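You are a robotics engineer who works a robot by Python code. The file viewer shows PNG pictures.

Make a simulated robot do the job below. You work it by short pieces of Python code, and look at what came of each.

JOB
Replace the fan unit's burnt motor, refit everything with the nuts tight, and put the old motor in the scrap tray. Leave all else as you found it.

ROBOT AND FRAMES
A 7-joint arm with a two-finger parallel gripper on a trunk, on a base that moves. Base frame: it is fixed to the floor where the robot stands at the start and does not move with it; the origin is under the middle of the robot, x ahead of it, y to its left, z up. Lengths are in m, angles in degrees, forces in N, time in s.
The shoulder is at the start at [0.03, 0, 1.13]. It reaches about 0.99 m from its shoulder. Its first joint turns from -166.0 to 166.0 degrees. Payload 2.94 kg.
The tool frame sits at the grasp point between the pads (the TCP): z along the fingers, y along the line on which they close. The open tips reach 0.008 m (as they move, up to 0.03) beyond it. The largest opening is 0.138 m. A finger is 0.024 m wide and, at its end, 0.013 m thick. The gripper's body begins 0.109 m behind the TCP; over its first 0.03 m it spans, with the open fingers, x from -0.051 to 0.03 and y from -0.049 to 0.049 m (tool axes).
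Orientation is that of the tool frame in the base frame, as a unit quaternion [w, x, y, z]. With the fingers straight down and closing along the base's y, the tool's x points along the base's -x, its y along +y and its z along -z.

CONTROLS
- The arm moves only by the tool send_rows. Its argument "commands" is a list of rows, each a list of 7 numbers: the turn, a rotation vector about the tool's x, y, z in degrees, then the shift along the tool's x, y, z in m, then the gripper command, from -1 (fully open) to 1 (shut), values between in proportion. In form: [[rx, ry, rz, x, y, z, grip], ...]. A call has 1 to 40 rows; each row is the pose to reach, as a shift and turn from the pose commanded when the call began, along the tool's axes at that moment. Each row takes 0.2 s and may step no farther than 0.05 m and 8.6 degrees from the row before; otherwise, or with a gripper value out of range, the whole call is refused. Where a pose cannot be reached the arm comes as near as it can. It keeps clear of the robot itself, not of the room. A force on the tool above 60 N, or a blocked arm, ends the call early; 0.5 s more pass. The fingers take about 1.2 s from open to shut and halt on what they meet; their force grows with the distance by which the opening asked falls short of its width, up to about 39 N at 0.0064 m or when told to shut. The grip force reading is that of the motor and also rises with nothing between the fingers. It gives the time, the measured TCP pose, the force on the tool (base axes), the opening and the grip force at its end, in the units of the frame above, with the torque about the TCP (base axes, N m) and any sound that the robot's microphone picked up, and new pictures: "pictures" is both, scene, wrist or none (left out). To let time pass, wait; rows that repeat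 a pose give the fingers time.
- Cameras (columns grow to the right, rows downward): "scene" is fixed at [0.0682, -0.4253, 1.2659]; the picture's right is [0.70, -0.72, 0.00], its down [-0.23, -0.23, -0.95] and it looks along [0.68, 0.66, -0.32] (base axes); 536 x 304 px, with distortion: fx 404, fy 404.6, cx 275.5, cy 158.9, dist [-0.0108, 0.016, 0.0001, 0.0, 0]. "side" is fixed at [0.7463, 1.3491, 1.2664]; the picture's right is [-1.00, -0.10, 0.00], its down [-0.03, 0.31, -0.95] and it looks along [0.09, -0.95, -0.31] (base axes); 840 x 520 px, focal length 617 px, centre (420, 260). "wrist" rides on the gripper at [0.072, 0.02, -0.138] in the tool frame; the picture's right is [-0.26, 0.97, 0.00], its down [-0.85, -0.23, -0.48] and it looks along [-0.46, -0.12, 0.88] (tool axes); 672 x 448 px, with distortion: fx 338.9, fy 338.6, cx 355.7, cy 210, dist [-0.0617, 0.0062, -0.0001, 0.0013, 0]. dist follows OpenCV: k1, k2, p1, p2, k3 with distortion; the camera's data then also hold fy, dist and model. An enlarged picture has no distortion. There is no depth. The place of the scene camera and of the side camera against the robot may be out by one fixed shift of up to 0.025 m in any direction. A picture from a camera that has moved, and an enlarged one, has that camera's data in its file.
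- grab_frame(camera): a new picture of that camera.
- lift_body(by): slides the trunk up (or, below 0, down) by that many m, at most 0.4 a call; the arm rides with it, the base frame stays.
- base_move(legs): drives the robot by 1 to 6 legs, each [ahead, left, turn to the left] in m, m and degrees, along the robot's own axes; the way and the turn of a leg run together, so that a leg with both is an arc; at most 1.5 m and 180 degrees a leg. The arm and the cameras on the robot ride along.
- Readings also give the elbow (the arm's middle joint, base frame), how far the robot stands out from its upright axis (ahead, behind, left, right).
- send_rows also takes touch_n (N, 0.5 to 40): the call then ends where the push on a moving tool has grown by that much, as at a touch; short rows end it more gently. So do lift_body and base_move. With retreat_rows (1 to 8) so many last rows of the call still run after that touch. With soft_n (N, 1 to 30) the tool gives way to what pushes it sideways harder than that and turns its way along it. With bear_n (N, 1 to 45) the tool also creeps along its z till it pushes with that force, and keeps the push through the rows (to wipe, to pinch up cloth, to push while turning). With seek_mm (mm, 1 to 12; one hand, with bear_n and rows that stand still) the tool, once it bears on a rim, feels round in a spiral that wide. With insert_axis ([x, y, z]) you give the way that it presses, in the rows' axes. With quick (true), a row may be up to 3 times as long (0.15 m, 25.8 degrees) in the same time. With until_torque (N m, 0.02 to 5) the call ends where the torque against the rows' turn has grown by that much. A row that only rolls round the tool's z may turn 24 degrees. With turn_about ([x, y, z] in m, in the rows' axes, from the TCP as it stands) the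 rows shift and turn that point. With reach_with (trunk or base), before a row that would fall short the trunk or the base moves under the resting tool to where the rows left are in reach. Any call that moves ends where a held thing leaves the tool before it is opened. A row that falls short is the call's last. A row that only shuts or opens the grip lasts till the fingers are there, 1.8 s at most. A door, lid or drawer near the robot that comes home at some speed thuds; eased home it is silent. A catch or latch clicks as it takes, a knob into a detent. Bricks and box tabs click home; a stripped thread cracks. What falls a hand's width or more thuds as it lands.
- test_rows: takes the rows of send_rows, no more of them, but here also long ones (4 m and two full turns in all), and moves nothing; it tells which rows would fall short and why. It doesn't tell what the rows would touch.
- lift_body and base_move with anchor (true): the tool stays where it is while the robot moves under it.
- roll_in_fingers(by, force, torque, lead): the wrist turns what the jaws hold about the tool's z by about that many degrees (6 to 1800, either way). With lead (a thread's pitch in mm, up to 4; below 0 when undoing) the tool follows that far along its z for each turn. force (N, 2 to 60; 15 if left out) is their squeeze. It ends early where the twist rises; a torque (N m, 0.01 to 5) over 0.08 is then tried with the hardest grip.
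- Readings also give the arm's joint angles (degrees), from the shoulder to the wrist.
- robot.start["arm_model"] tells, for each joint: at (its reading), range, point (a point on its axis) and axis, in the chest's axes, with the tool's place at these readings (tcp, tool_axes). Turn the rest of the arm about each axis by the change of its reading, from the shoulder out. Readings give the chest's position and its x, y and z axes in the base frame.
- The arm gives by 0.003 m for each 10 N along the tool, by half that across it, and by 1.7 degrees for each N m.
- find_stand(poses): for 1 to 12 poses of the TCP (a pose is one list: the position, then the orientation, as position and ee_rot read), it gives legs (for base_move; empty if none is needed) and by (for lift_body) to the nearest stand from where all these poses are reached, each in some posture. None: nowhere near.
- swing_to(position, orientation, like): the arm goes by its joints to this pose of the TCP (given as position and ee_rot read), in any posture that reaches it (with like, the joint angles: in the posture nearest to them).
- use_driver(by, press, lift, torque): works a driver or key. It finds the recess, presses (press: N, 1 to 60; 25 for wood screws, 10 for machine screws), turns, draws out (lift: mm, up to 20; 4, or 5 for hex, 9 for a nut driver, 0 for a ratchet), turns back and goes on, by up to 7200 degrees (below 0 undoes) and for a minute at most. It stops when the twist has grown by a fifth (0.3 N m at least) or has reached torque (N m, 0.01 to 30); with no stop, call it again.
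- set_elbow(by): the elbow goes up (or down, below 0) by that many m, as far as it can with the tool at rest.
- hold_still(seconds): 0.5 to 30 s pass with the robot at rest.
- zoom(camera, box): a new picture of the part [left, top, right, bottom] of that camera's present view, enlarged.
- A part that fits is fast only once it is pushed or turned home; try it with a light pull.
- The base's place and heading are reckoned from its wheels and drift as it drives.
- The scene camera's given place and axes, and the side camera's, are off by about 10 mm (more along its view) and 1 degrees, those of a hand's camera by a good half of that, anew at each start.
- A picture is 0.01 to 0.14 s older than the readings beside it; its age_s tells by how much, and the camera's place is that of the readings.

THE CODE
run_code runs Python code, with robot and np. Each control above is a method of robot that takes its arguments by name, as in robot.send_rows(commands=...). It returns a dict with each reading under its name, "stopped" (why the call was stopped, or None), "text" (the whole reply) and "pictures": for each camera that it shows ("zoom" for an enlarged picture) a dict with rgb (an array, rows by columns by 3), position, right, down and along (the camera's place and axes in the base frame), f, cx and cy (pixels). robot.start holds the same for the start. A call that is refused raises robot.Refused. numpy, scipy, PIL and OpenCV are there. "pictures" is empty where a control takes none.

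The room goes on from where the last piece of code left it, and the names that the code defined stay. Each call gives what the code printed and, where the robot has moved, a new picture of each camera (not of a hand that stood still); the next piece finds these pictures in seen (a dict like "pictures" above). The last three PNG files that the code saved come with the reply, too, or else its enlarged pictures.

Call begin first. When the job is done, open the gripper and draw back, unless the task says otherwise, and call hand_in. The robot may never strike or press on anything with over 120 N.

Request:
begin()

```text
The code runs in /workdir/runs/start0.
time_s: 0.0
position: [0.298, 0.3139, 1.1892]
ee_rot: [0.0, 0.0, 1.0, 0.0]
ft_force: [-0.6, 0.5, 0.1]
moment: [0.0, -0.01, -0.01]
gripper_width: 0.1378
gripper_force: 0.1
joint angles: [-50.2, 4.4, -0.6, 95.1, 0.0, 80.5, 49.6]
elbow: [0.0711, 0.0467, 1.4889]
trunk travel left (down, up): [-0.35, 0.104]
robot x, y, heading: [0.0023, -0.0022, -0.2]
stands out: [0.348, 0.283, 0.407, 0.283]
chest position: [0.0001, 0.0007, 1.1306]
chest axes: [[1.0, 0.0, 0.0], [0.0, 1.0, 0.0], [0.0, 0.0, 1.0]]
at 0 s; pictures: scene, wrist, side
```

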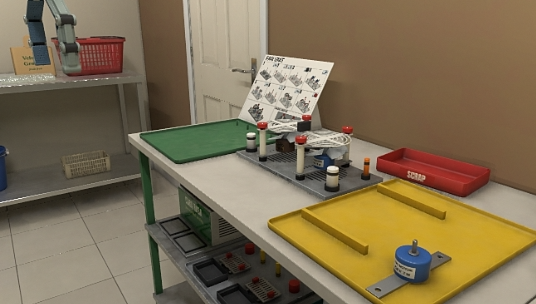

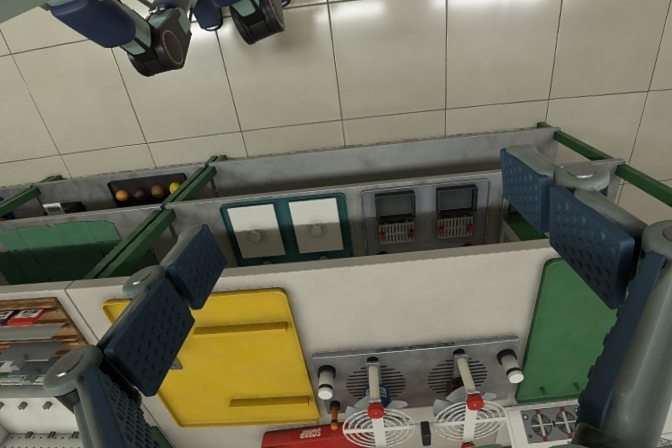

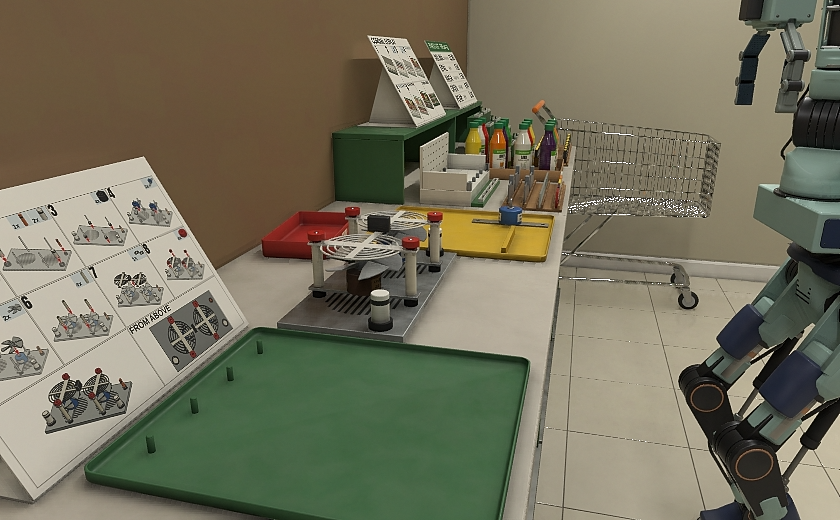

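```python
print(robot.start.keys())
print(robot.start['arm_model'])
r=robot.zoom(camera='scene',box=[230,45,345,135])
r=robot.zoom(camera='scene',box=[230,105,390,205])
r=robot.zoom(camera='side',box=[0,150,260,420])
```

```text
dict_keys(['stopped', 'text', 'time_s', 'position', 'ee_rot', 'ft_force', 'moment', 'gripper_width', 'gripper_force', 'joint angles', 'elbow', 'trunk travel left (down, up)', 'robot x, y, heading', 'stands out', 'chest position', 'chest axes', 'pictures', 'arm_model'])
{'at': [-50.16, 4.36, -0.59, 95.13, 0.04, 80.51, 49.56], 'range': [[-164.0, 164.0], [-84.0, 118.0], [-147.0, 147.0], [2.0, 147.0], [-164.0, 164.0], [-115.0, 115.0], [-172.0, 172.0]], 'point': [[0.03, 0.0, -0.14], [0.03, 0.0, 0.0], [0.0353, 0.0063, 0.1077], [0.0697, 0.047, 0.3564], [0.145, 0.1354, 0.3716], [0.2972, 0.314, 0.3324], [0.2972, 0.314, 0.2624]], 'axis': [[0.0, 0.0, -1.0], [-0.7678, 0.6407, 0.0], [0.0487, 0.0584, 0.9971], [-0.7612, 0.6486, -0.0008], [0.6398, 0.7507, -0.1648], [-0.7611, 0.6486, -0.0001], [0.0001, -0.0001, -1.0]], 'slides': [False, False, False, False, False, False, False], 'tcp': [0.2973, 0.314, 0.0604], 'tool_axes': [[-1.0, -0.0001, -0.0001], [-0.0001, 1.0, -0.0001], [0.0001, -0.0001, -1.0]]}
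at 0 s; pictures: 002_zoom.png, 003_zoom.png, 004_zoom.png
```

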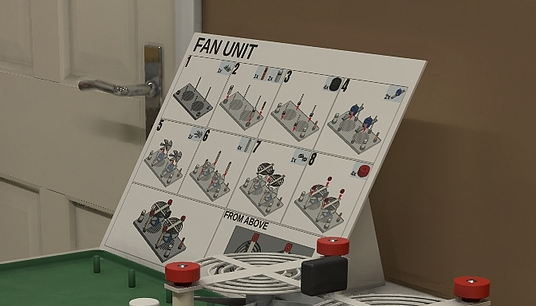

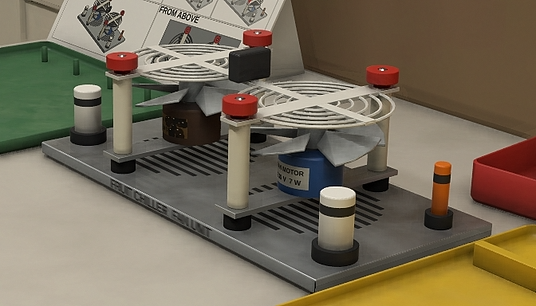

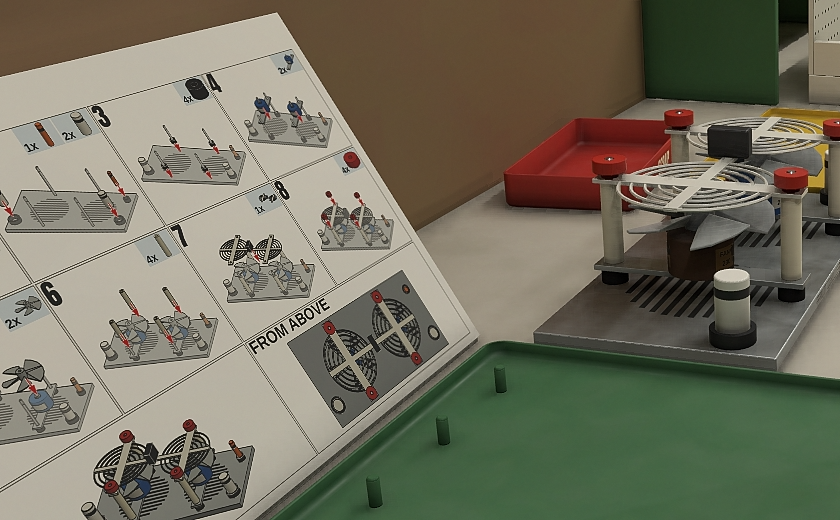

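```python
r=robot.zoom(camera='scene',box=[255,52,335,98])
r=robot.zoom(camera='side',box=[270,190,470,345])
r=robot.zoom(camera='scene',box=[340,215,480,304])
```

```text
at 0 s; pictures: 005_zoom.png, 006_zoom.png, 007_zoom.png
```

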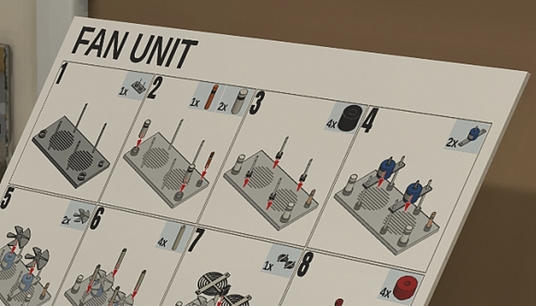

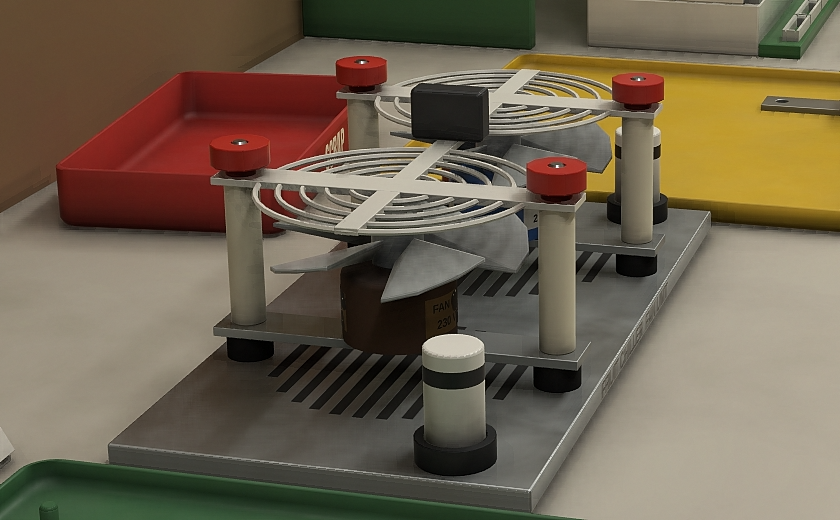

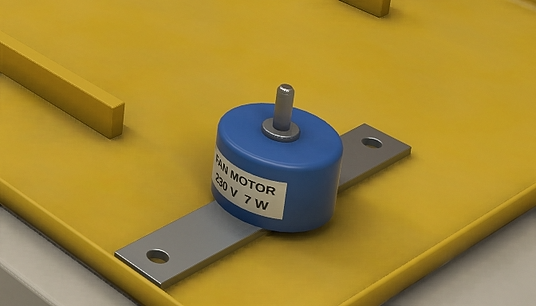

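```python
r=robot.zoom(camera='wrist',box=[300,320,540,448])
r=robot.zoom(camera='side',box=[0,190,130,380])
r=robot.zoom(camera='side',box=[400,180,570,280])
for k,v in robot.start['pictures'].items():
    print(k,{a:b for a,b in v.items() if a!='rgb'})
```

```text
scene {'position': array([ 0.0682, -0.4253,  1.2659]), 'right': array([ 0.6981, -0.716 ,  0.    ]), 'down': array([-0.2324, -0.2266, -0.9458]), 'along': array([ 0.6772,  0.6603, -0.3246]), 'f': 404.0, 'cx': 275.5, 'cy': 158.9, 'fy': 404.6, 'dist': array([-0.0108,  0.016 ,  0.0001,  0.    ,  0.    ]), 'model': 'radial', 'age_s': 0.108}
wrist {'position': array([0.2257, 0.3328, 1.3268]), 'right': array([2.614e-01, 9.652e-01, 1.000e-04]), 'down': array([ 0.8483, -0.2298,  0.477 ]), 'along': array([ 0.4604, -0.1247, -0.8789]), 'f': 338.9, 'cx': 355.7, 'cy': 210.0, 'fy': 338.6, 'dist': array([-0.0617,  0.0062, -0.0001,  0.0013,  0.    ]), 'model': 'radial', 'age_s': 0.047}
side {'position': array([0.7463, 1.3491, 1.2664]), 'right': array([-0.9955, -0.095 ,  0.    ]), 'down': array([-0.0297,  0.3115, -0.9498]), 'along': array([ 0.0902, -0.9455, -0.3129]), 'f': 617.4, 'cx': 420.0, 'cy': 260.0, 'age_s': 0.064}
at 0 s; pictures: 008_zoom.png, 009_zoom.png, 010_zoom.png
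```

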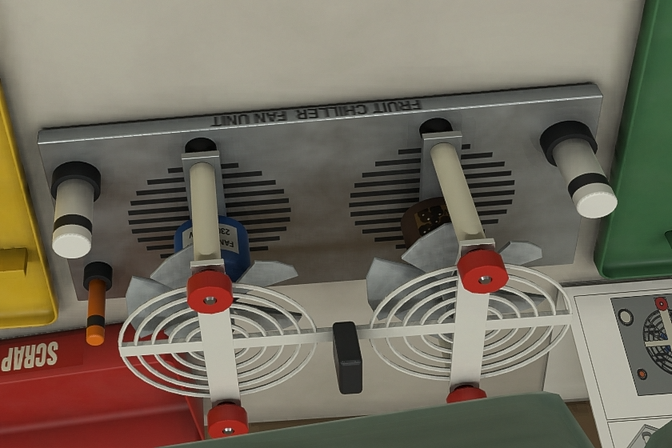

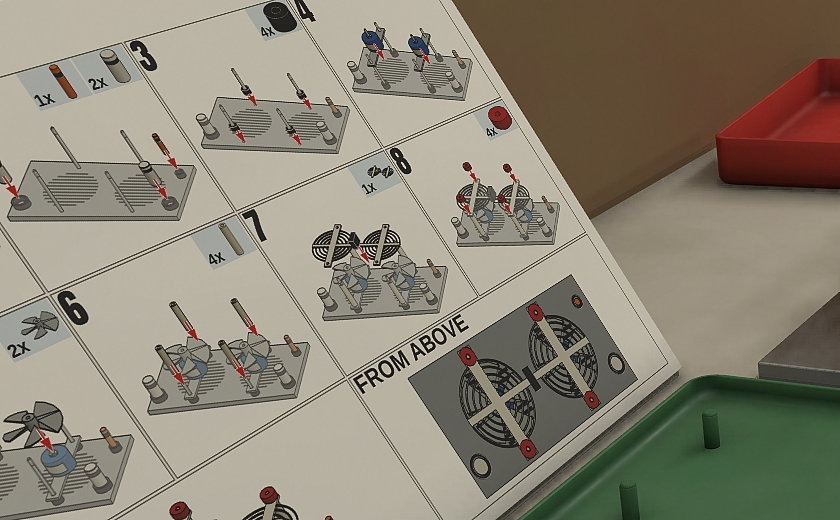

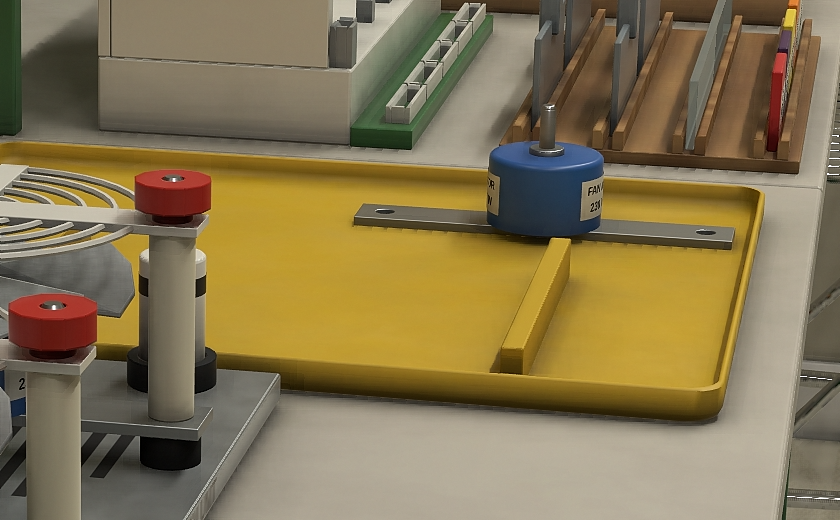

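```python
import cv2, time
from scipy.spatial.transform import Rotation as Rot
from PIL import Image
np.set_printoptions(precision=4,suppress=True,linewidth=160)
def q2R(q): return Rot.from_quat([q[1],q[2],q[3],q[0]]).as_matrix()
def R2q(R):
    q=Rot.from_matrix(R).as_quat(); return [q[3],q[0],q[1],q[2]]
def Kof(p): return np.array([[p['f'],0,p['cx']],[0,p.get('fy',p['f']),p['cy']],[0,0,1.]])
def ray(p,uv):
    d=p.get('dist',None)
    if d is None: d=np.zeros(5)
    n=cv2.undistortPoints(np.array([[uv]],float),Kof(p),np.array(d,float))[0,0]
    v=n[0]*np.array(p['right'])+n[1]*np.array(p['down'])+np.array(p['along'])
    return np.array(p['position'],float), v/np.linalg.norm(v)
def proj(p,X):
    X=np.atleast_2d(X)-np.array(p['position'])
    Xc=np.stack([X@p['right'],X@p['down'],X@p['along']],1)
    d=p.get('dist',None)
    if d is None: d=np.zeros(5)
    uv,_=cv2.projectPoints(Xc,np.zeros(3),np.zeros(3),Kof(p),np.array(d,float))
    return uv[:,0,:].squeeze()
def onz(p,uv,z):
    o,v=ray(p,uv); return o+v*(z-o[2])/v[2]
def tri(obs):
    A=np.zeros((3,3));b=np.zeros(3);rs=[]
    for p,uv in obs:
        o,v=ray(p,uv);M=np.eye(3)-np.outer(v,v);A+=M;b+=M@o;rs.append((o,M))
    X=np.linalg.solve(A,b)
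    return X,[round(float(np.linalg.norm(M@(X-o)))*1000,1) for o,M in rs]
S0=robot.start['pictures']
sc,sd,wr=S0['scene'],S0['side'],S0['wrist']
def z2(box,uv,W):
    s=(box[2]-box[0])/W
    return (box[0]+uv[0]*s,box[1]+uv[1]*s)
print('nut LN',tri([(sc,(262,124)),(sd,(411,240)),(wr,(474,419))]))
print('nut LF',tri([(sc,(307,116)),(sd,(316,233))]))
print('nut RN',tri([(sc,(301,137)),(sd,(434,213)),(wr,(375,413))]))
print('nut RF',tri([(sc,(348,128)),(sd,(352,209))]))
print('new motor tip',tri([(sc,(415,240)),(sd,(511,201))]))
print('plate corner',tri([(sc,(236,151)),(sd,(403,336)),(wr,(515,338))]))
print('plate corner',tri([(sc,(325,193)),(sd,(456,253)),(wr,(314,354))]))
print('green tray corner',tri([(sc,(178,161)),(sd,(525,361))]))
```

```text
nut LN (array([0.8522, 0.383 , 0.9872]), [7.5, 6.3, 11.2])
nut LF (array([1.0173, 0.3638, 0.9836]), [0.8, 0.8])
nut RN (array([0.8217, 0.2123, 0.983 ]), [5.9, 6.6, 7.6])
nut RF (array([0.9898, 0.1913, 0.9832]), [0.8, 0.8])
new motor tip (array([ 0.6612, -0.1772,  0.9204]), [3.9, 3.9])
plate corner (array([0.8477, 0.5057, 0.8669]), [10.3, 5.0, 11.3])
plate corner (array([0.7805, 0.1007, 0.8709]), [8.7, 8.3, 12.6])
green tray corner (array([0.6764, 0.5747, 0.8693]), [1.7, 1.7])
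at 0 s; pictures: none, as the robot has not moved
```

```python
for z in (0.85,):
    print('edge scene',[onz(sc,uv,z) for uv in [(128,135),(200,195),(335,303)]])
    print('edge side',[onz(sd,uv,z) for uv in [(528,519),(552,330),(567,218)]])
    print('edge wrist',[onz(wr,uv,z) for uv in [(70,281),(300,262),(550,241)]])
print('red tray',[onz(sc,uv,0.885) for uv in [(377,158),(405,148),(490,168),(465,184)]])
print('yellow',[onz(sc,uv,0.862) for uv in [(268,221),(397,179),(535,232)]])
print('green',[onz(sc,uv,0.862) for uv in [(138,135),(178,162),(237,119)]],[onz(sd,uv,0.862) for uv in [(85,470),(255,327),(528,358)]])
print('pegs',[onz(sd,uv,0.855) for uv in [(152,451),(195,412),(231,380),(261,353)]])
down=[0,0,1,0]
for P in [[1.02,0.364,0.98],[0.99,0.19,0.98],[1.02,0.364,1.12],[1.05,0.05,0.92]]:
    print(P,robot.find_stand(poses=[P+down])['text'])
print(robot.find_stand(poses=[[1.02,0.364,0.98]+down,[0.99,0.19,0.98]+down,[1.02,0.364,1.12]+down,[0.66,-0.177,0.89]+down])['text'])
```

```text
edge scene [array([0.7428, 1.0228, 0.85  ]), array([0.603 , 0.3617, 0.85  ]), array([ 0.5064, -0.1275,  0.85  ])]
edge side [array([0.6899, 0.8624, 0.85  ]), array([0.6215, 0.4279, 0.85  ]), array([ 0.5035, -0.3101,  0.85  ])]
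edge wrist [array([ 0.4817, -0.3037,  0.85  ]), array([0.5501, 0.1437, 0.85  ]), array([0.6214, 0.5715, 0.85  ])]
red tray [array([1.076 , 0.1426, 0.885 ]), array([1.2239, 0.1308, 0.885 ]), array([ 1.2171, -0.1231,  0.885 ]), array([ 1.0526, -0.1174,  0.885 ])]
yellow [array([0.6086, 0.1239, 0.862 ]), array([1.0201, 0.0459, 0.862 ]), array([ 0.9517, -0.296 ,  0.862 ])]
green [array([0.7494, 0.9543, 0.862 ]), array([0.6851, 0.5867, 0.862 ]), array([1.1745, 0.8859, 0.862 ])] [array([1.1407, 0.848 , 0.862 ]), array([1.0895, 0.4874, 0.862 ]), array([0.669 , 0.5531, 0.862 ])]
pegs [array([1.0942, 0.8013, 0.855 ]), array([1.0817, 0.7214, 0.855 ]), array([1.0681, 0.6414, 0.855 ]), array([1.055 , 0.5604, 0.855 ])]
[1.02, 0.364, 0.98] legs: None
by: None
[0.99, 0.19, 0.98] legs: [[0.3, 0.3, 0.0]]
by: 0.1
[1.02, 0.364, 1.12] legs: None
by: None
[1.05, 0.05, 0.92] legs: None
by: None
legs: None
by: None
at 0 s; pictures: scene, wrist, side
```

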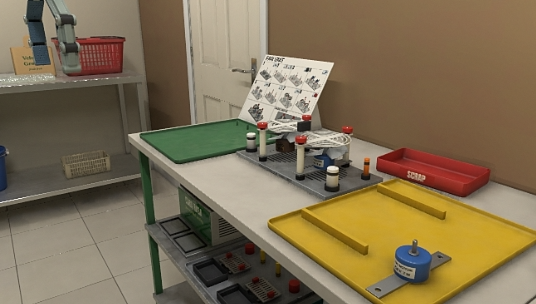

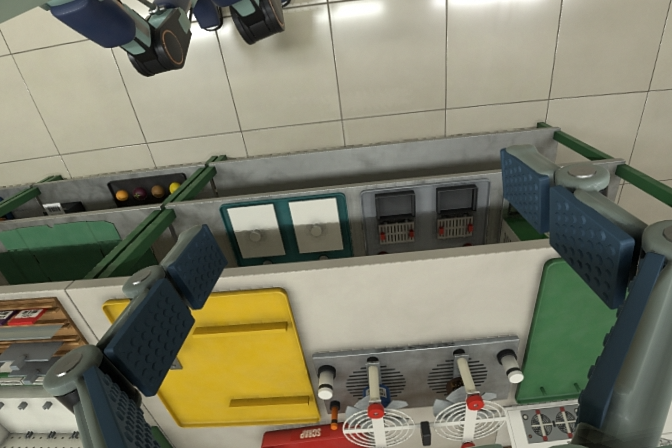

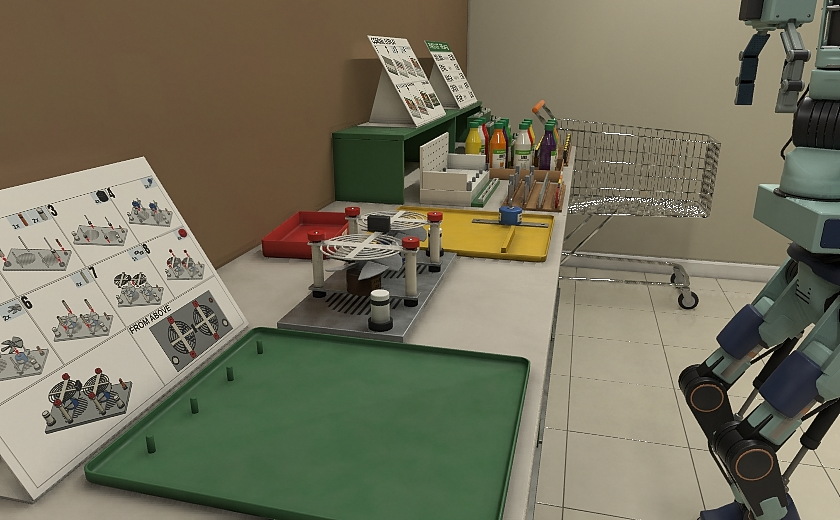

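```python
ST={'r':robot.start,'g':-1.0}
def upd(r):
    if 'position' in r: ST['r']=r
    return r
def P(): return np.array(ST['r']['position'],float)
def RR(): return q2R(ST['r']['ee_rot'])
def show(r=None,extra=True):
    r=r or ST['r']
    R=q2R(r['ee_rot'])
    yaw=np.degrees(np.arctan2(-R[1,0],-R[0,0]))
    print('t%.0f'%r['time_s'],'p',np.array(r['position']),'yaw %.1f'%yaw,'zax',R[:,2].round(3),'F',r['ft_force'],'M',r['moment'],'w',r['gripper_width'],'gf',r['gripper_force'],'| stop:',r['stopped'])
    if extra:
        for k in r:
            if k not in ('stopped','text','time_s','position','ee_rot','ft_force','moment','gripper_width','gripper_force','joint angles','elbow','trunk travel left (down, up)','robot x, y, heading','stands out','chest position','chest axes','pictures','arm_model'):
                print('   ',k,r[k])
R0=np.diag([-1.,1,-1])
def Rd(yaw=0,tilt=0,tdir=None):
    # fingers down, turned by yaw about base z; tilt leans the finger tips toward heading tdir
    R=Rot.from_euler('z',yaw,degrees=True).as_matrix()@R0
    if tilt:
        t=np.radians(yaw if tdir is None else tdir)
        ax=np.array([np.sin(t),-np.cos(t),0])
        R=Rot.from_rotvec(ax*np.radians(tilt)).as_matrix()@R
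    return R
def mkrows(wps,g=None,step=0.04,astep=7.5,p0=None,Rs=None):
    p0=P() if p0 is None else p0; Rs=RR() if Rs is None else Rs
    g=ST['g'] if g is None else g
    rows=[];pa,Ra=p0,Rs
    for pb,Rb in wps:
        pb=pa if pb is None else np.array(pb,float); Rb=Ra if Rb is None else Rb
        rv=Rot.from_matrix(Ra.T@Rb).as_rotvec()
        n=max(1,int(np.ceil(np.linalg.norm(pb-pa)/step)),int(np.ceil(np.degrees(np.linalg.norm(rv))/astep)))
        for i in range(1,n+1):
            p=pa+(pb-pa)*i/n; R=Ra@Rot.from_rotvec(rv*i/n).as_matrix()
            rows.append([float(x) for x in np.r_[np.degrees(Rot.from_matrix(Rs.T@R).as_rotvec()),Rs.T@(p-p0),g]])
        pa,Ra=pb,Rb
    return rows
def go(p=None,R=None,g=None,step=0.04,astep=7.5,hold=0,quiet=False,**kw):
    if g is not None: ST['g']=g
    p=P() if p is None else np.array(p,float); R=RR() if R is None else R
    while True:
        rows=mkrows([(p,R)],step=step,astep=astep)
        more=len(rows)+hold>40
        rows=rows[:36] if more else rows+[rows[-1]]*hold
        r=upd(robot.send_rows(commands=rows,**kw))
        if not more or r['stopped']: break
    if not quiet or r['stopped']: show(r)
    return r
def rel(d,**kw): return go(P()+np.array(d,float),None,**kw)
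def test(p,R):
    rows=mkrows([(p,R)],step=0.1,astep=25)
    return robot.test_rows(commands=rows)['text']
def w2g(w): return float(np.clip(1-2*w/0.138,-1,1))
def grip(g,n=1,quiet=False):
    ST['g']=g
    r=upd(robot.send_rows(commands=[[0,0,0,0,0,0,g]]*n))
    if not quiet: show(r)
    return r
def frame(c='wrist'): return robot.grab_frame(camera=c)['pictures'][c]
def zoom(c,box): return robot.zoom(camera=c,box=[int(round(b)) for b in box])['pictures']['zoom']
def save(p,name):
    Image.fromarray(np.asarray(p['rgb'] if isinstance(p,dict) else p).astype(np.uint8)).save(name)
print(test([0.36,0.30,1.15],Rd(0,-35)))
r=go([0.36,0.30,1.15],Rd(0,-35))
print(r['text'])
```

```text
every row is in reach
t2 p [0.3587 0.3    1.1515] yaw 0.3 zax [-0.576 -0.001 -0.817] F [-0.9, -0.4, -0.5] M [-0.03, -0.04, 0.0] w 0.1378 gf 0.2 | stop: None
    joints allow a turn about the tool's z of [150.0, -250.0]
time_s: 1.5
position: [0.3587, 0.3, 1.1515]
ee_rot: [-0.302, -0.002, 0.953, 0.0]
ft_force: [-0.9, -0.4, -0.5]
moment: [-0.03, -0.04, 0.0]
gripper_width: 0.1378
gripper_force: 0.2
joint angles: [-33.9, 32.5, -3.5, 69.9, 19.7, 108.1, 31.1]
elbow: [0.2157, 0.1196, 1.4158]
joints allow a turn about the tool's z of: [150.0, -250.0]
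trunk travel left (down, up): [-0.35, 0.104]
robot x, y, heading: [0.0023, -0.0022, -0.2]
stands out: [0.575, 0.283, 0.393, 0.283]
chest position: [-0.0002, 0.0006, 1.1306]
chest axes: [[1.0, 0.0, 0.0003], [0.0, 1.0, 0.0001], [-0.0003, -0.0001, 1.0]]
at 2 s; pictures: scene, wrist, side
```

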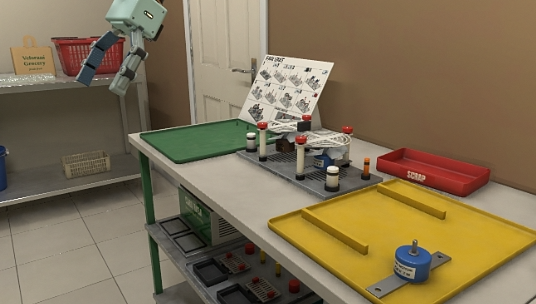

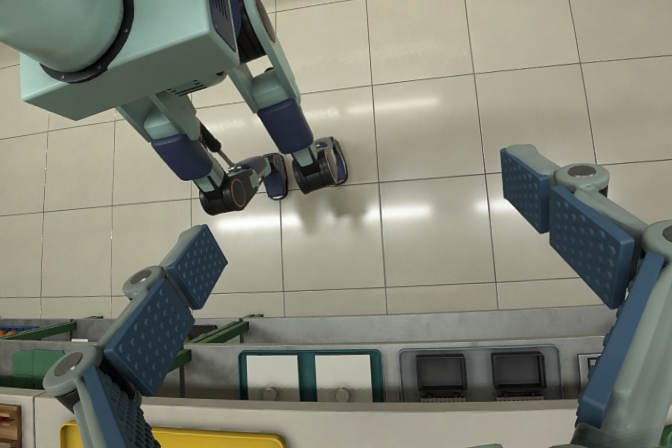

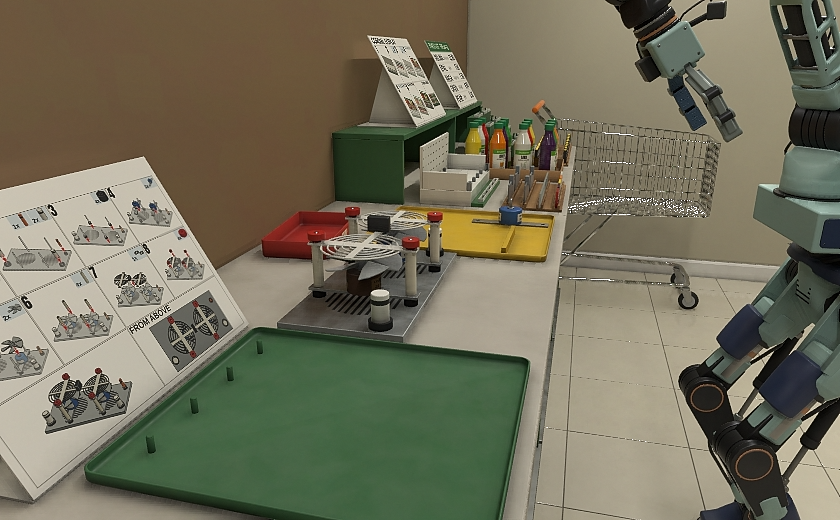

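```python
r=go([0.42,0.1,1.16],Rd(0))
r=upd(robot.lift_body(by=0.1)); print(r['text'])
th=np.radians(-9.0);U=np.array([np.cos(th),np.sin(th),0]);V=np.array([-np.sin(th),np.cos(th),0])
tgt=0.12*U+0.43*V
print(tgt)
r=upd(robot.base_move(legs=[[0,0,-8.8],[0.12,0.43,0]])); print(r['text'])
```

```text
t3 p [0.4206 0.1002 1.1593] yaw -0.3 zax [ 0.  0. -1.] F [0.2, 0.4, -0.2] M [-0.06, 0.01, 0.01] w 0.1378 gf 0.0 | stop: None
    joints allow a turn about the tool's z of [160.0, -180.0]
time_s: 5.0
position: [0.4213, 0.0989, 1.2595]
ee_rot: [0.0, 0.003, 1.0, -0.001]
ft_force: [-0.1, 0.0, -0.2]
moment: [-0.03, -0.02, 0.0]
gripper_width: 0.1378
gripper_force: 0.1
joint angles: [-24.9, 3.5, -11.1, 101.1, 0.6, 75.5, 14.0]
elbow: [0.0804, 0.0183, 1.5836]
trunk travel left (down, up): [-0.45, 0.004]
robot x, y, heading: [0.0023, -0.0022, -0.2]
stands out: [0.472, 0.283, 0.283, 0.283]
chest position: [-0.0003, 0.0004, 1.2283]
chest axes: [[1.0, 0.0, 0.0], [0.0, 1.0, -0.0001], [0.0, 0.0001, 1.0]]
[0.1858 0.4059 0.    ]
time_s: 9.9
position: [0.6168, 0.4479, 1.2605]
ee_rot: [0.001, 0.079, 0.997, -0.001]
ft_force: [-0.2, 0.2, -0.3]
moment: [0.01, 0.01, -0.01]
gripper_width: 0.1378
gripper_force: 0.1
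joint angles: [-25.0, 3.5, -11.1, 101.1, 0.5, 75.5, 14.0]
elbow: [0.2731, 0.4172, 1.5852]
trunk travel left (down, up): [-0.449, 0.005]
robot x, y, heading: [0.1846, 0.4101, -8.6]
stands out: [0.472, 0.283, 0.283, 0.283]
chest position: [0.1864, 0.4118, 1.2293]
chest axes: [[0.9886, -0.1506, 0.0], [0.1506, 0.9886, 0.0003], [-0.0001, -0.0003, 1.0]]
at 10 s; pictures: scene, wrist, side
```

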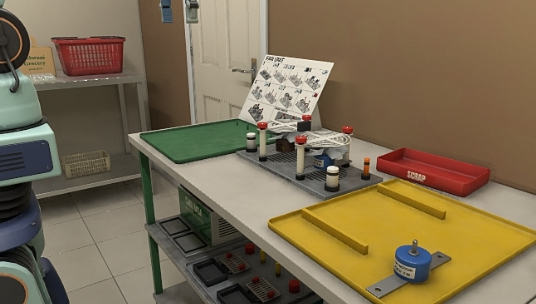

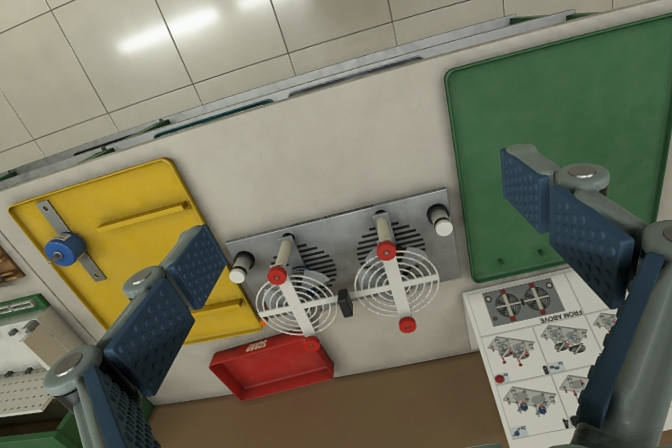

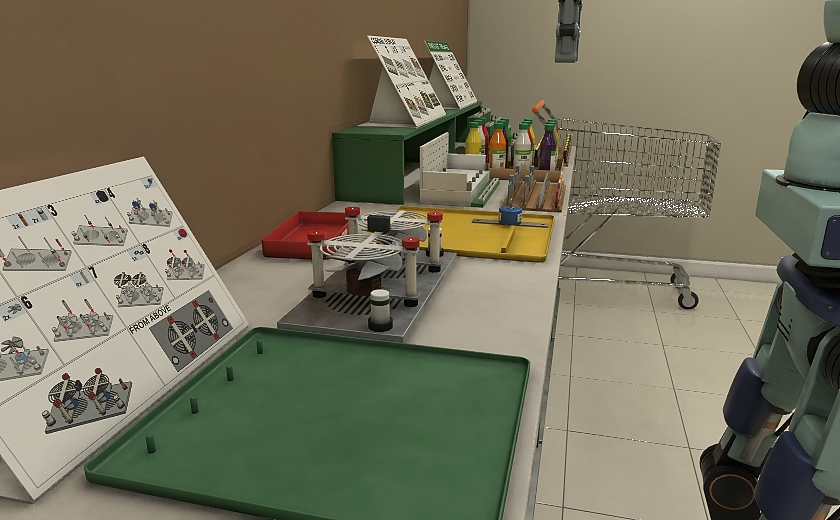

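```python
w1=seen['wrist']
z1=zoom('wrist',[130,20,490,260])
for uv in [(20,186),(160,140),(300,96),(440,58),(600,12)]:
    X=onz(w1,uv,0.85); print(X, X@U, X@V)
print(tri([(wr,(474,419)),(w1,(386,249))]))
print(tri([(wr,(375,413)),(w1,(277,274))]))
print(tri([(wr,(515,335)),(w1,(447,187))]))
print(tri([(sd,(316,233)),(w1,(407,324))]))
```

```text
[ 0.5148 -0.2021  0.85  ] 0.5400948348690571 -0.11907927858962566
[0.5627 0.1095 0.85  ] 0.5385905359557486 0.1962005152345782
[0.5995 0.3605 0.85  ] 0.5357727195581706 0.44982431876416545
[0.6357 0.5782 0.85  ] 0.5373979502063629 0.6704884166655244
[0.6664 0.8143 0.85  ] 0.530810994691061 0.9084828244024725
(array([0.8275, 0.3893, 1.0032]), [15.9, 15.9])
(array([0.8199, 0.2129, 0.972 ]), [7.2, 7.2])
(array([0.8551, 0.5172, 0.8376]), [9.3, 9.3])
(array([1.0093, 0.3739, 0.9803]), [7.5, 7.5])
at 10 s; pictures: 024_zoom.png
```

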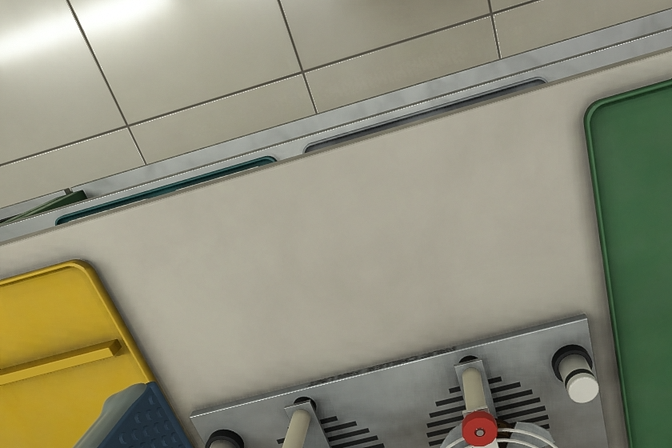

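```python
def basepos():
    b=ST['r']['robot x, y, heading']; p=np.array([b[0],b[1],0]); return round(p@U,4),round(p@V,4),b[2]
for d in (0.04,0.04,0.04):
    t0=ST['r']['time_s']
    r=upd(robot.base_move(legs=[[d,0,0]])); print(r['time_s']-t0,basepos(),r['stopped'],r['stands out'])
print(r['text'])
```

```text
1.4000000000000004 (np.float64(0.1641), np.float64(0.437), -8.8) None [0.471, 0.283, 0.283, 0.283]
1.0999999999999996 (np.float64(0.1979), np.float64(0.4404), -8.8) None [0.472, 0.283, 0.283, 0.283]
1.0999999999999996 (np.float64(0.2387), np.float64(0.4373), -8.7) None [0.472, 0.283, 0.283, 0.283]
time_s: 13.5
position: [0.7361, 0.4298, 1.26]
ee_rot: [0.0, 0.079, 0.997, -0.001]
ft_force: [0.0, -0.4, 0.1]
moment: [-0.05, 0.02, -0.04]
gripper_width: 0.1378
gripper_force: 0.0
joint angles: [-25.0, 3.4, -11.2, 101.1, 0.6, 75.5, 14.0]
elbow: [0.39, 0.3981, 1.585]
trunk travel left (down, up): [-0.449, 0.005]
robot x, y, heading: [0.3042, 0.3946, -8.7]
stands out: [0.472, 0.283, 0.283, 0.283]
chest position: [0.3061, 0.3944, 1.2292]
chest axes: [[0.9887, -0.1501, -0.0005], [0.1501, 0.9887, 0.0], [0.0005, -0.0001, 1.0]]
at 14 s; pictures: scene, wrist, side
```

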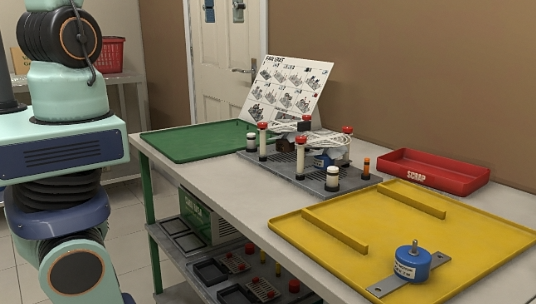

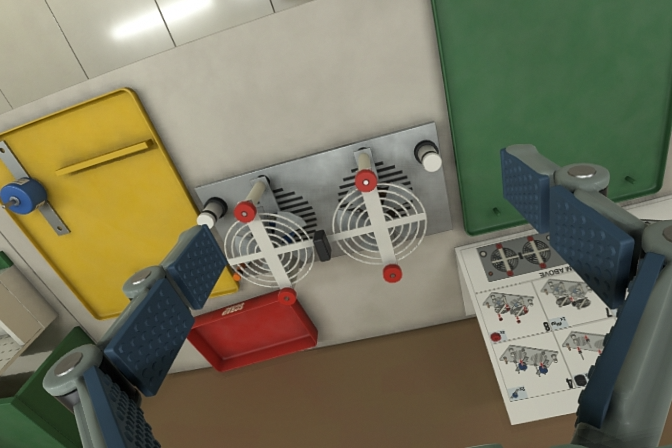

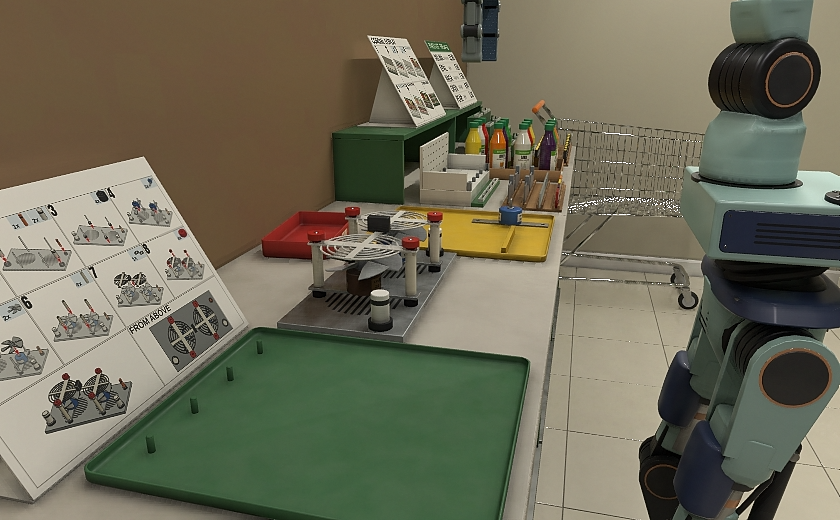

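```python
def uvz(u,v,z): return u*U+v*V+np.array([0,0,z])
def touv(p): p=np.array(p); return np.array([p@U,p@V,p[2]])
for nm,p in [('LF',uvz(.95,.52,.98)),('LFhi',uvz(.95,.52,1.09)),('RF',uvz(.95,.343,.98)),('peg1',uvz(.955,.72,.95)),('newmotor',uvz(.68,-.07,.89)),('scrap',uvz(1.12,.19,.95)),('guard rest',uvz(.8,.05,.9))]:
    print(nm,test(p,Rd(-9)))
```

```text
LF every row is in reach
LFhi every row is in reach
RF every row is in reach
peg1 would fall short: row 5 (row 5: the arm is stretched; short by 0.037 m and 0.0 degrees; no clear posture reaches the last pose from here; it does with the base 0.1 m ahead and 0.0 to the left; it does with the tool turned by [18.0, -24.0, 0.0] degrees about the base axes; with reach_with the robot looks for a place from which the rows are in reach)
newmotor every row is in reach
scrap would fall short: row 5, 6, 7 (row 5: the arm is stretched; short by 0.034 m and 0.0 degrees; no clear posture reaches the last pose from here; it does with the base 0.3 m ahead and 0.0 to the left; with reach_with the robot looks for a place from which the rows are in reach)
guard rest every row is in reach
at 14 s; pictures: scene, wrist, side
```

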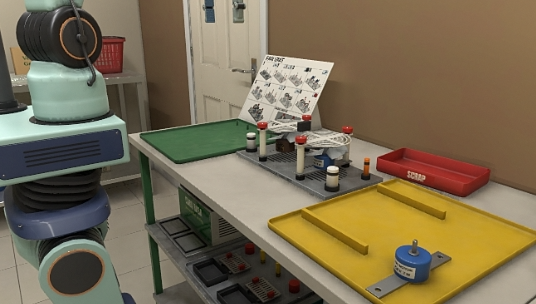

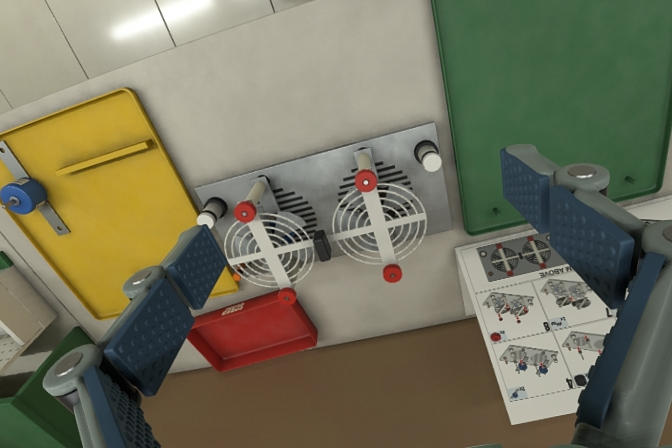

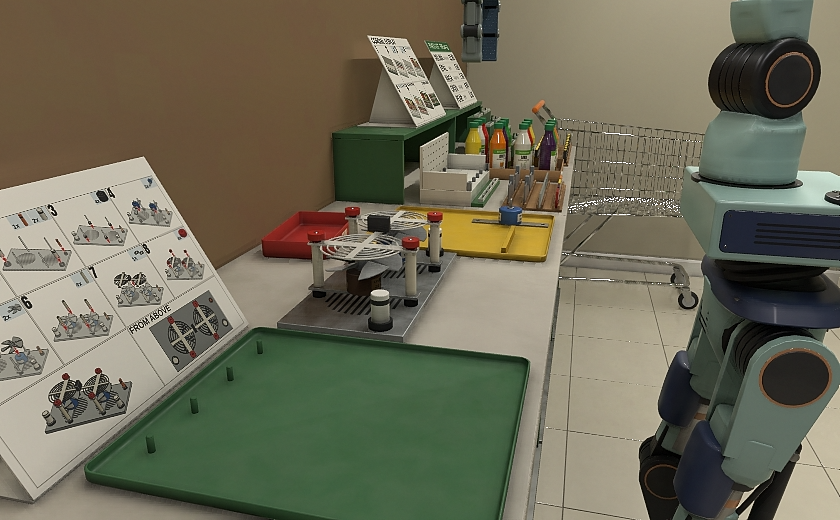

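```python
for d in (-0.1,0.1):
    t0=ST['r']['time_s']
    r=upd(robot.base_move(legs=[[d,0,0]])); print(d,r['time_s']-t0,basepos(),r['stopped'],r['stands out'])
z=zoom('side',[520,150,840,520])
```

```text
-0.1 1.5999999999999996 (np.float64(0.1375), np.float64(0.439), -8.5) None [0.472, 0.283, 0.283, 0.283]
0.1 1.4000000000000004 (np.float64(0.2432), np.float64(0.4364), -8.5) None [0.472, 0.283, 0.283, 0.283]
at 17 s; pictures: scene, wrist, side, 039_zoom.png
```

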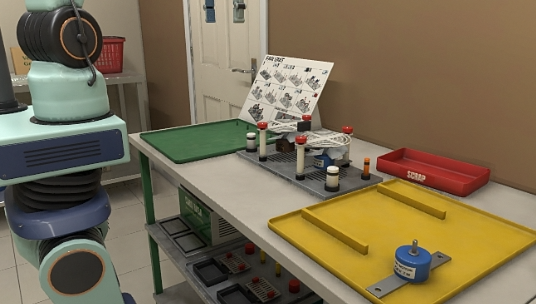

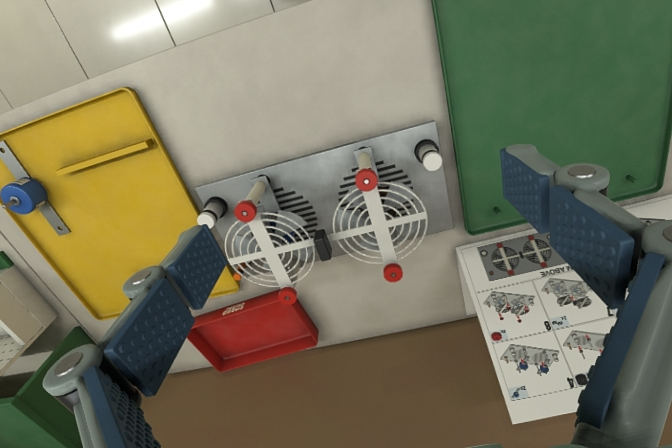

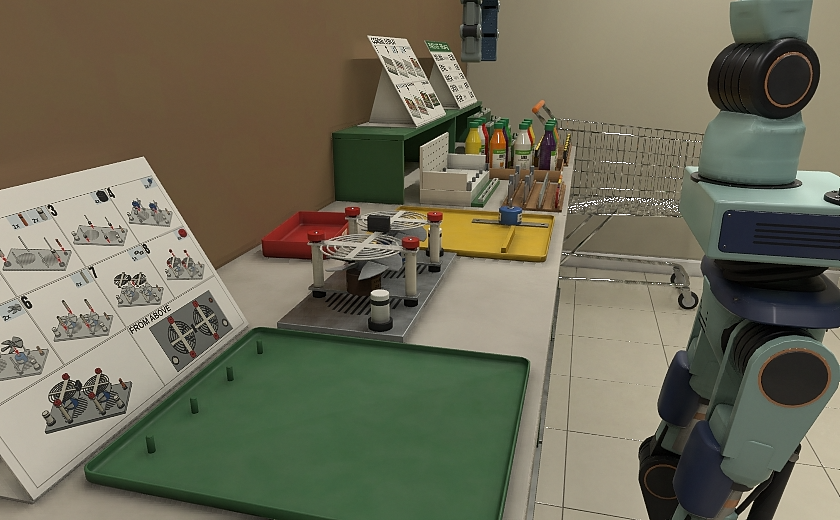

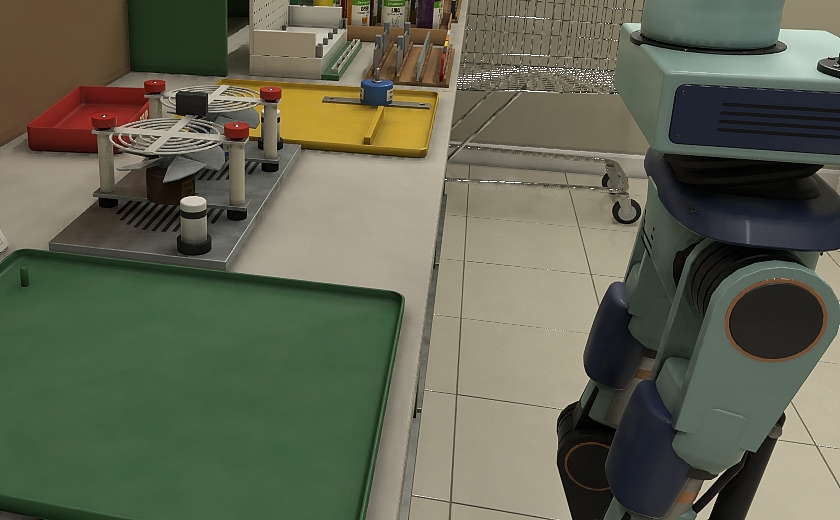

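```python
for d in (0.06,):
    t0=ST['r']['time_s']
    r=upd(robot.base_move(legs=[[d,0.03,0]])); print(d,r['time_s']-t0,basepos(),r['stopped'],r['stands out'])
for nm,p in [('LFhi',uvz(.95,.52,1.09)),('RF',uvz(.95,.343,1.05)),('peg1',uvz(.955,.72,.98)),('peg2',uvz(.955,.80,.98)),('newmotor',uvz(.68,-.07,.89)),('guard rest',uvz(.8,.05,.9))]:
    print(nm,test(p,Rd(-9)))
print('scrap',test(uvz(1.12,.19,.92),Rd(-20,40)))
```

```text
0.06 2.8999999999999986 (np.float64(0.2646), np.float64(0.4519), -8.4) stopped in leg 1: the robot was blocked (the scanner: something stands in the base's way); the commanded pose is now the measured one [0.472, 0.283, 0.283, 0.283]
LFhi every row is in reach
RF every row is in reach
peg1 every row is in reach
peg2 would fall short: row 5 (row 5: the arm is stretched; short by 0.043 m and 0.0 degrees; no clear posture reaches the last pose from here; it does with the base 0.1 m ahead and 0.0 to the left; it does with the tool turned by [18.0, -24.0, 0.0] degrees about the base axes; with reach_with the robot looks for a place from which the rows are in reach)
newmotor every row is in reach
guard rest every row is in reach
scrap every row is in reach
at 19 s; pictures: scene, wrist, side
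```

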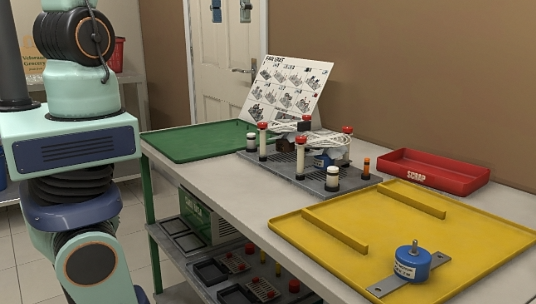

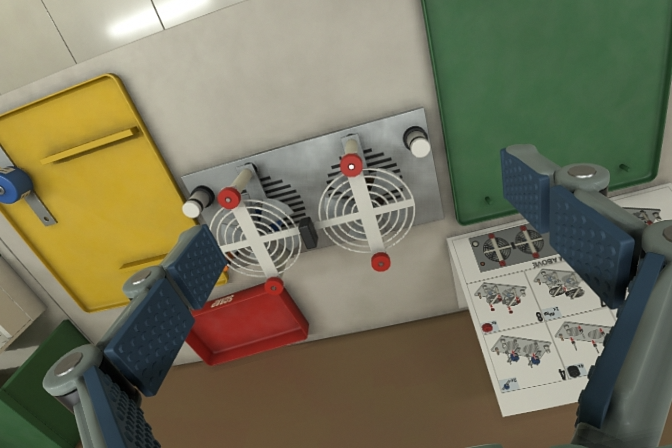

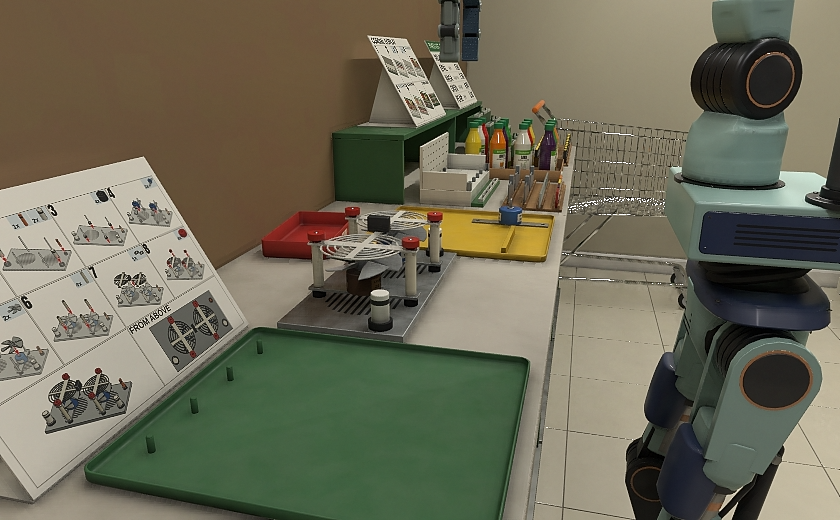

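```python
CAL=[]
def snap(store=None,name=None):
    r=robot.hold_still(seconds=0.5); upd(r)
    f=robot.grab_frame(camera='wrist'); p=dict(f['pictures']['wrist'])
    p['tp']=P(); p['tR']=RR()
    if store is not None: store.append(p)
    if name: save(p,name)
    return p
for (u,v,z,yaw,tilt) in [(0.80,0.43,1.12,-9,0),(0.80,0.52,1.08,-9,0),(0.80,0.34,1.08,-9,0),(0.84,0.38,1.10,36,0),(0.86,0.36,1.10,81,0),(0.88,0.40,1.10,126,0)]:
    r=go(uvz(u,v,z),Rd(yaw,tilt),quiet=True); p=snap(CAL); show(extra=False); print(r['joint angles'])
for i in (0,4,5): save(CAL[i],'c%d.png'%i)
print({a:b for a,b in CAL[0].items() if a!='rgb'})
```

```text
t22 p [0.8576 0.2993 1.1205] yaw -9.1 zax [-0.    -0.002 -1.   ] F [0.2, -0.3, -0.2] M [0.01, 0.02, -0.02] w 0.1378 gf 0.1 | stop: None
[-9.1, 26.2, -15.6, 95.0, 7.9, 60.1, -8.6]
t23 p [0.8703 0.3897 1.0795] yaw -9.1 zax [-0.    -0.002 -1.   ] F [-0.8, 0.6, -0.6] M [-0.02, 0.01, -0.01] w 0.1378 gf 0.1 | stop: None
[-17.5, 29.5, -13.1, 96.8, 7.6, 54.6, 2.0]
t25 p [0.8442 0.2098 1.0791] yaw -8.8 zax [ 0.002  0.002 -1.   ] F [0.5, -0.1, 0.1] M [0.0, -0.02, 0.0] w 0.1378 gf 0.1 | stop: None
[2.3, 31.0, -14.5, 94.4, 9.5, 56.0, -20.0]
t27 p [0.8884 0.244  1.1001] yaw 36.0 zax [-0.006  0.    -1.   ] F [-0.2, 1.3, 0.0] M [-0.03, 0.01, 0.02] w 0.1378 gf 0.1 | stop: None
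[3.8, 33.6, -5.8, 85.3, 3.6, 61.6, -54.9]
t30 p [0.9064 0.2212 1.0988] yaw 81.0 zax [ 0.  0. -1.] F [-0.1, 0.1, -0.8] M [0.03, -0.01, -0.01] w 0.1378 gf 0.0 | stop: None
[12.3, 37.1, 4.3, 79.3, -2.9, 63.8, -97.2]
t32 p [0.9316 0.257  1.1   ] yaw 126.0 zax [-0.001  0.003 -1.   ] F [0.6, -0.5, 0.2] M [-0.02, 0.0, 0.01] w 0.1378 gf 0.0 | stop: None
[14.5, 40.1, 14.8, 75.1, -10.2, 66.3, -133.9]
{'position': array([0.7888, 0.3321, 1.2572]), 'right': array([ 0.409 ,  0.9125, -0.0012]), 'down': array([ 0.8024, -0.359 ,  0.4767]), 'along': array([ 0.4346, -0.196 , -0.8791]), 'f': 338.9, 'cx': 355.7, 'cy': 210.0, 'fy': 338.6, 'dist': array([-0.0617,  0.0062, -0.0001,  0.0013,  0.    ]), 'model': 'radial', 'age_s': 0.03, 'tp': array([0.8576, 0.2993, 1.1205]), 'tR': array([[-0.9875,  0.1575, -0.0002],
       [ 0.1575,  0.9875, -0.002 ],
       [-0.0002, -0.002 , -1.    ]])}
at 32 s; pictures: scene, wrist, side, c0.png, c4.png, c5.png
```

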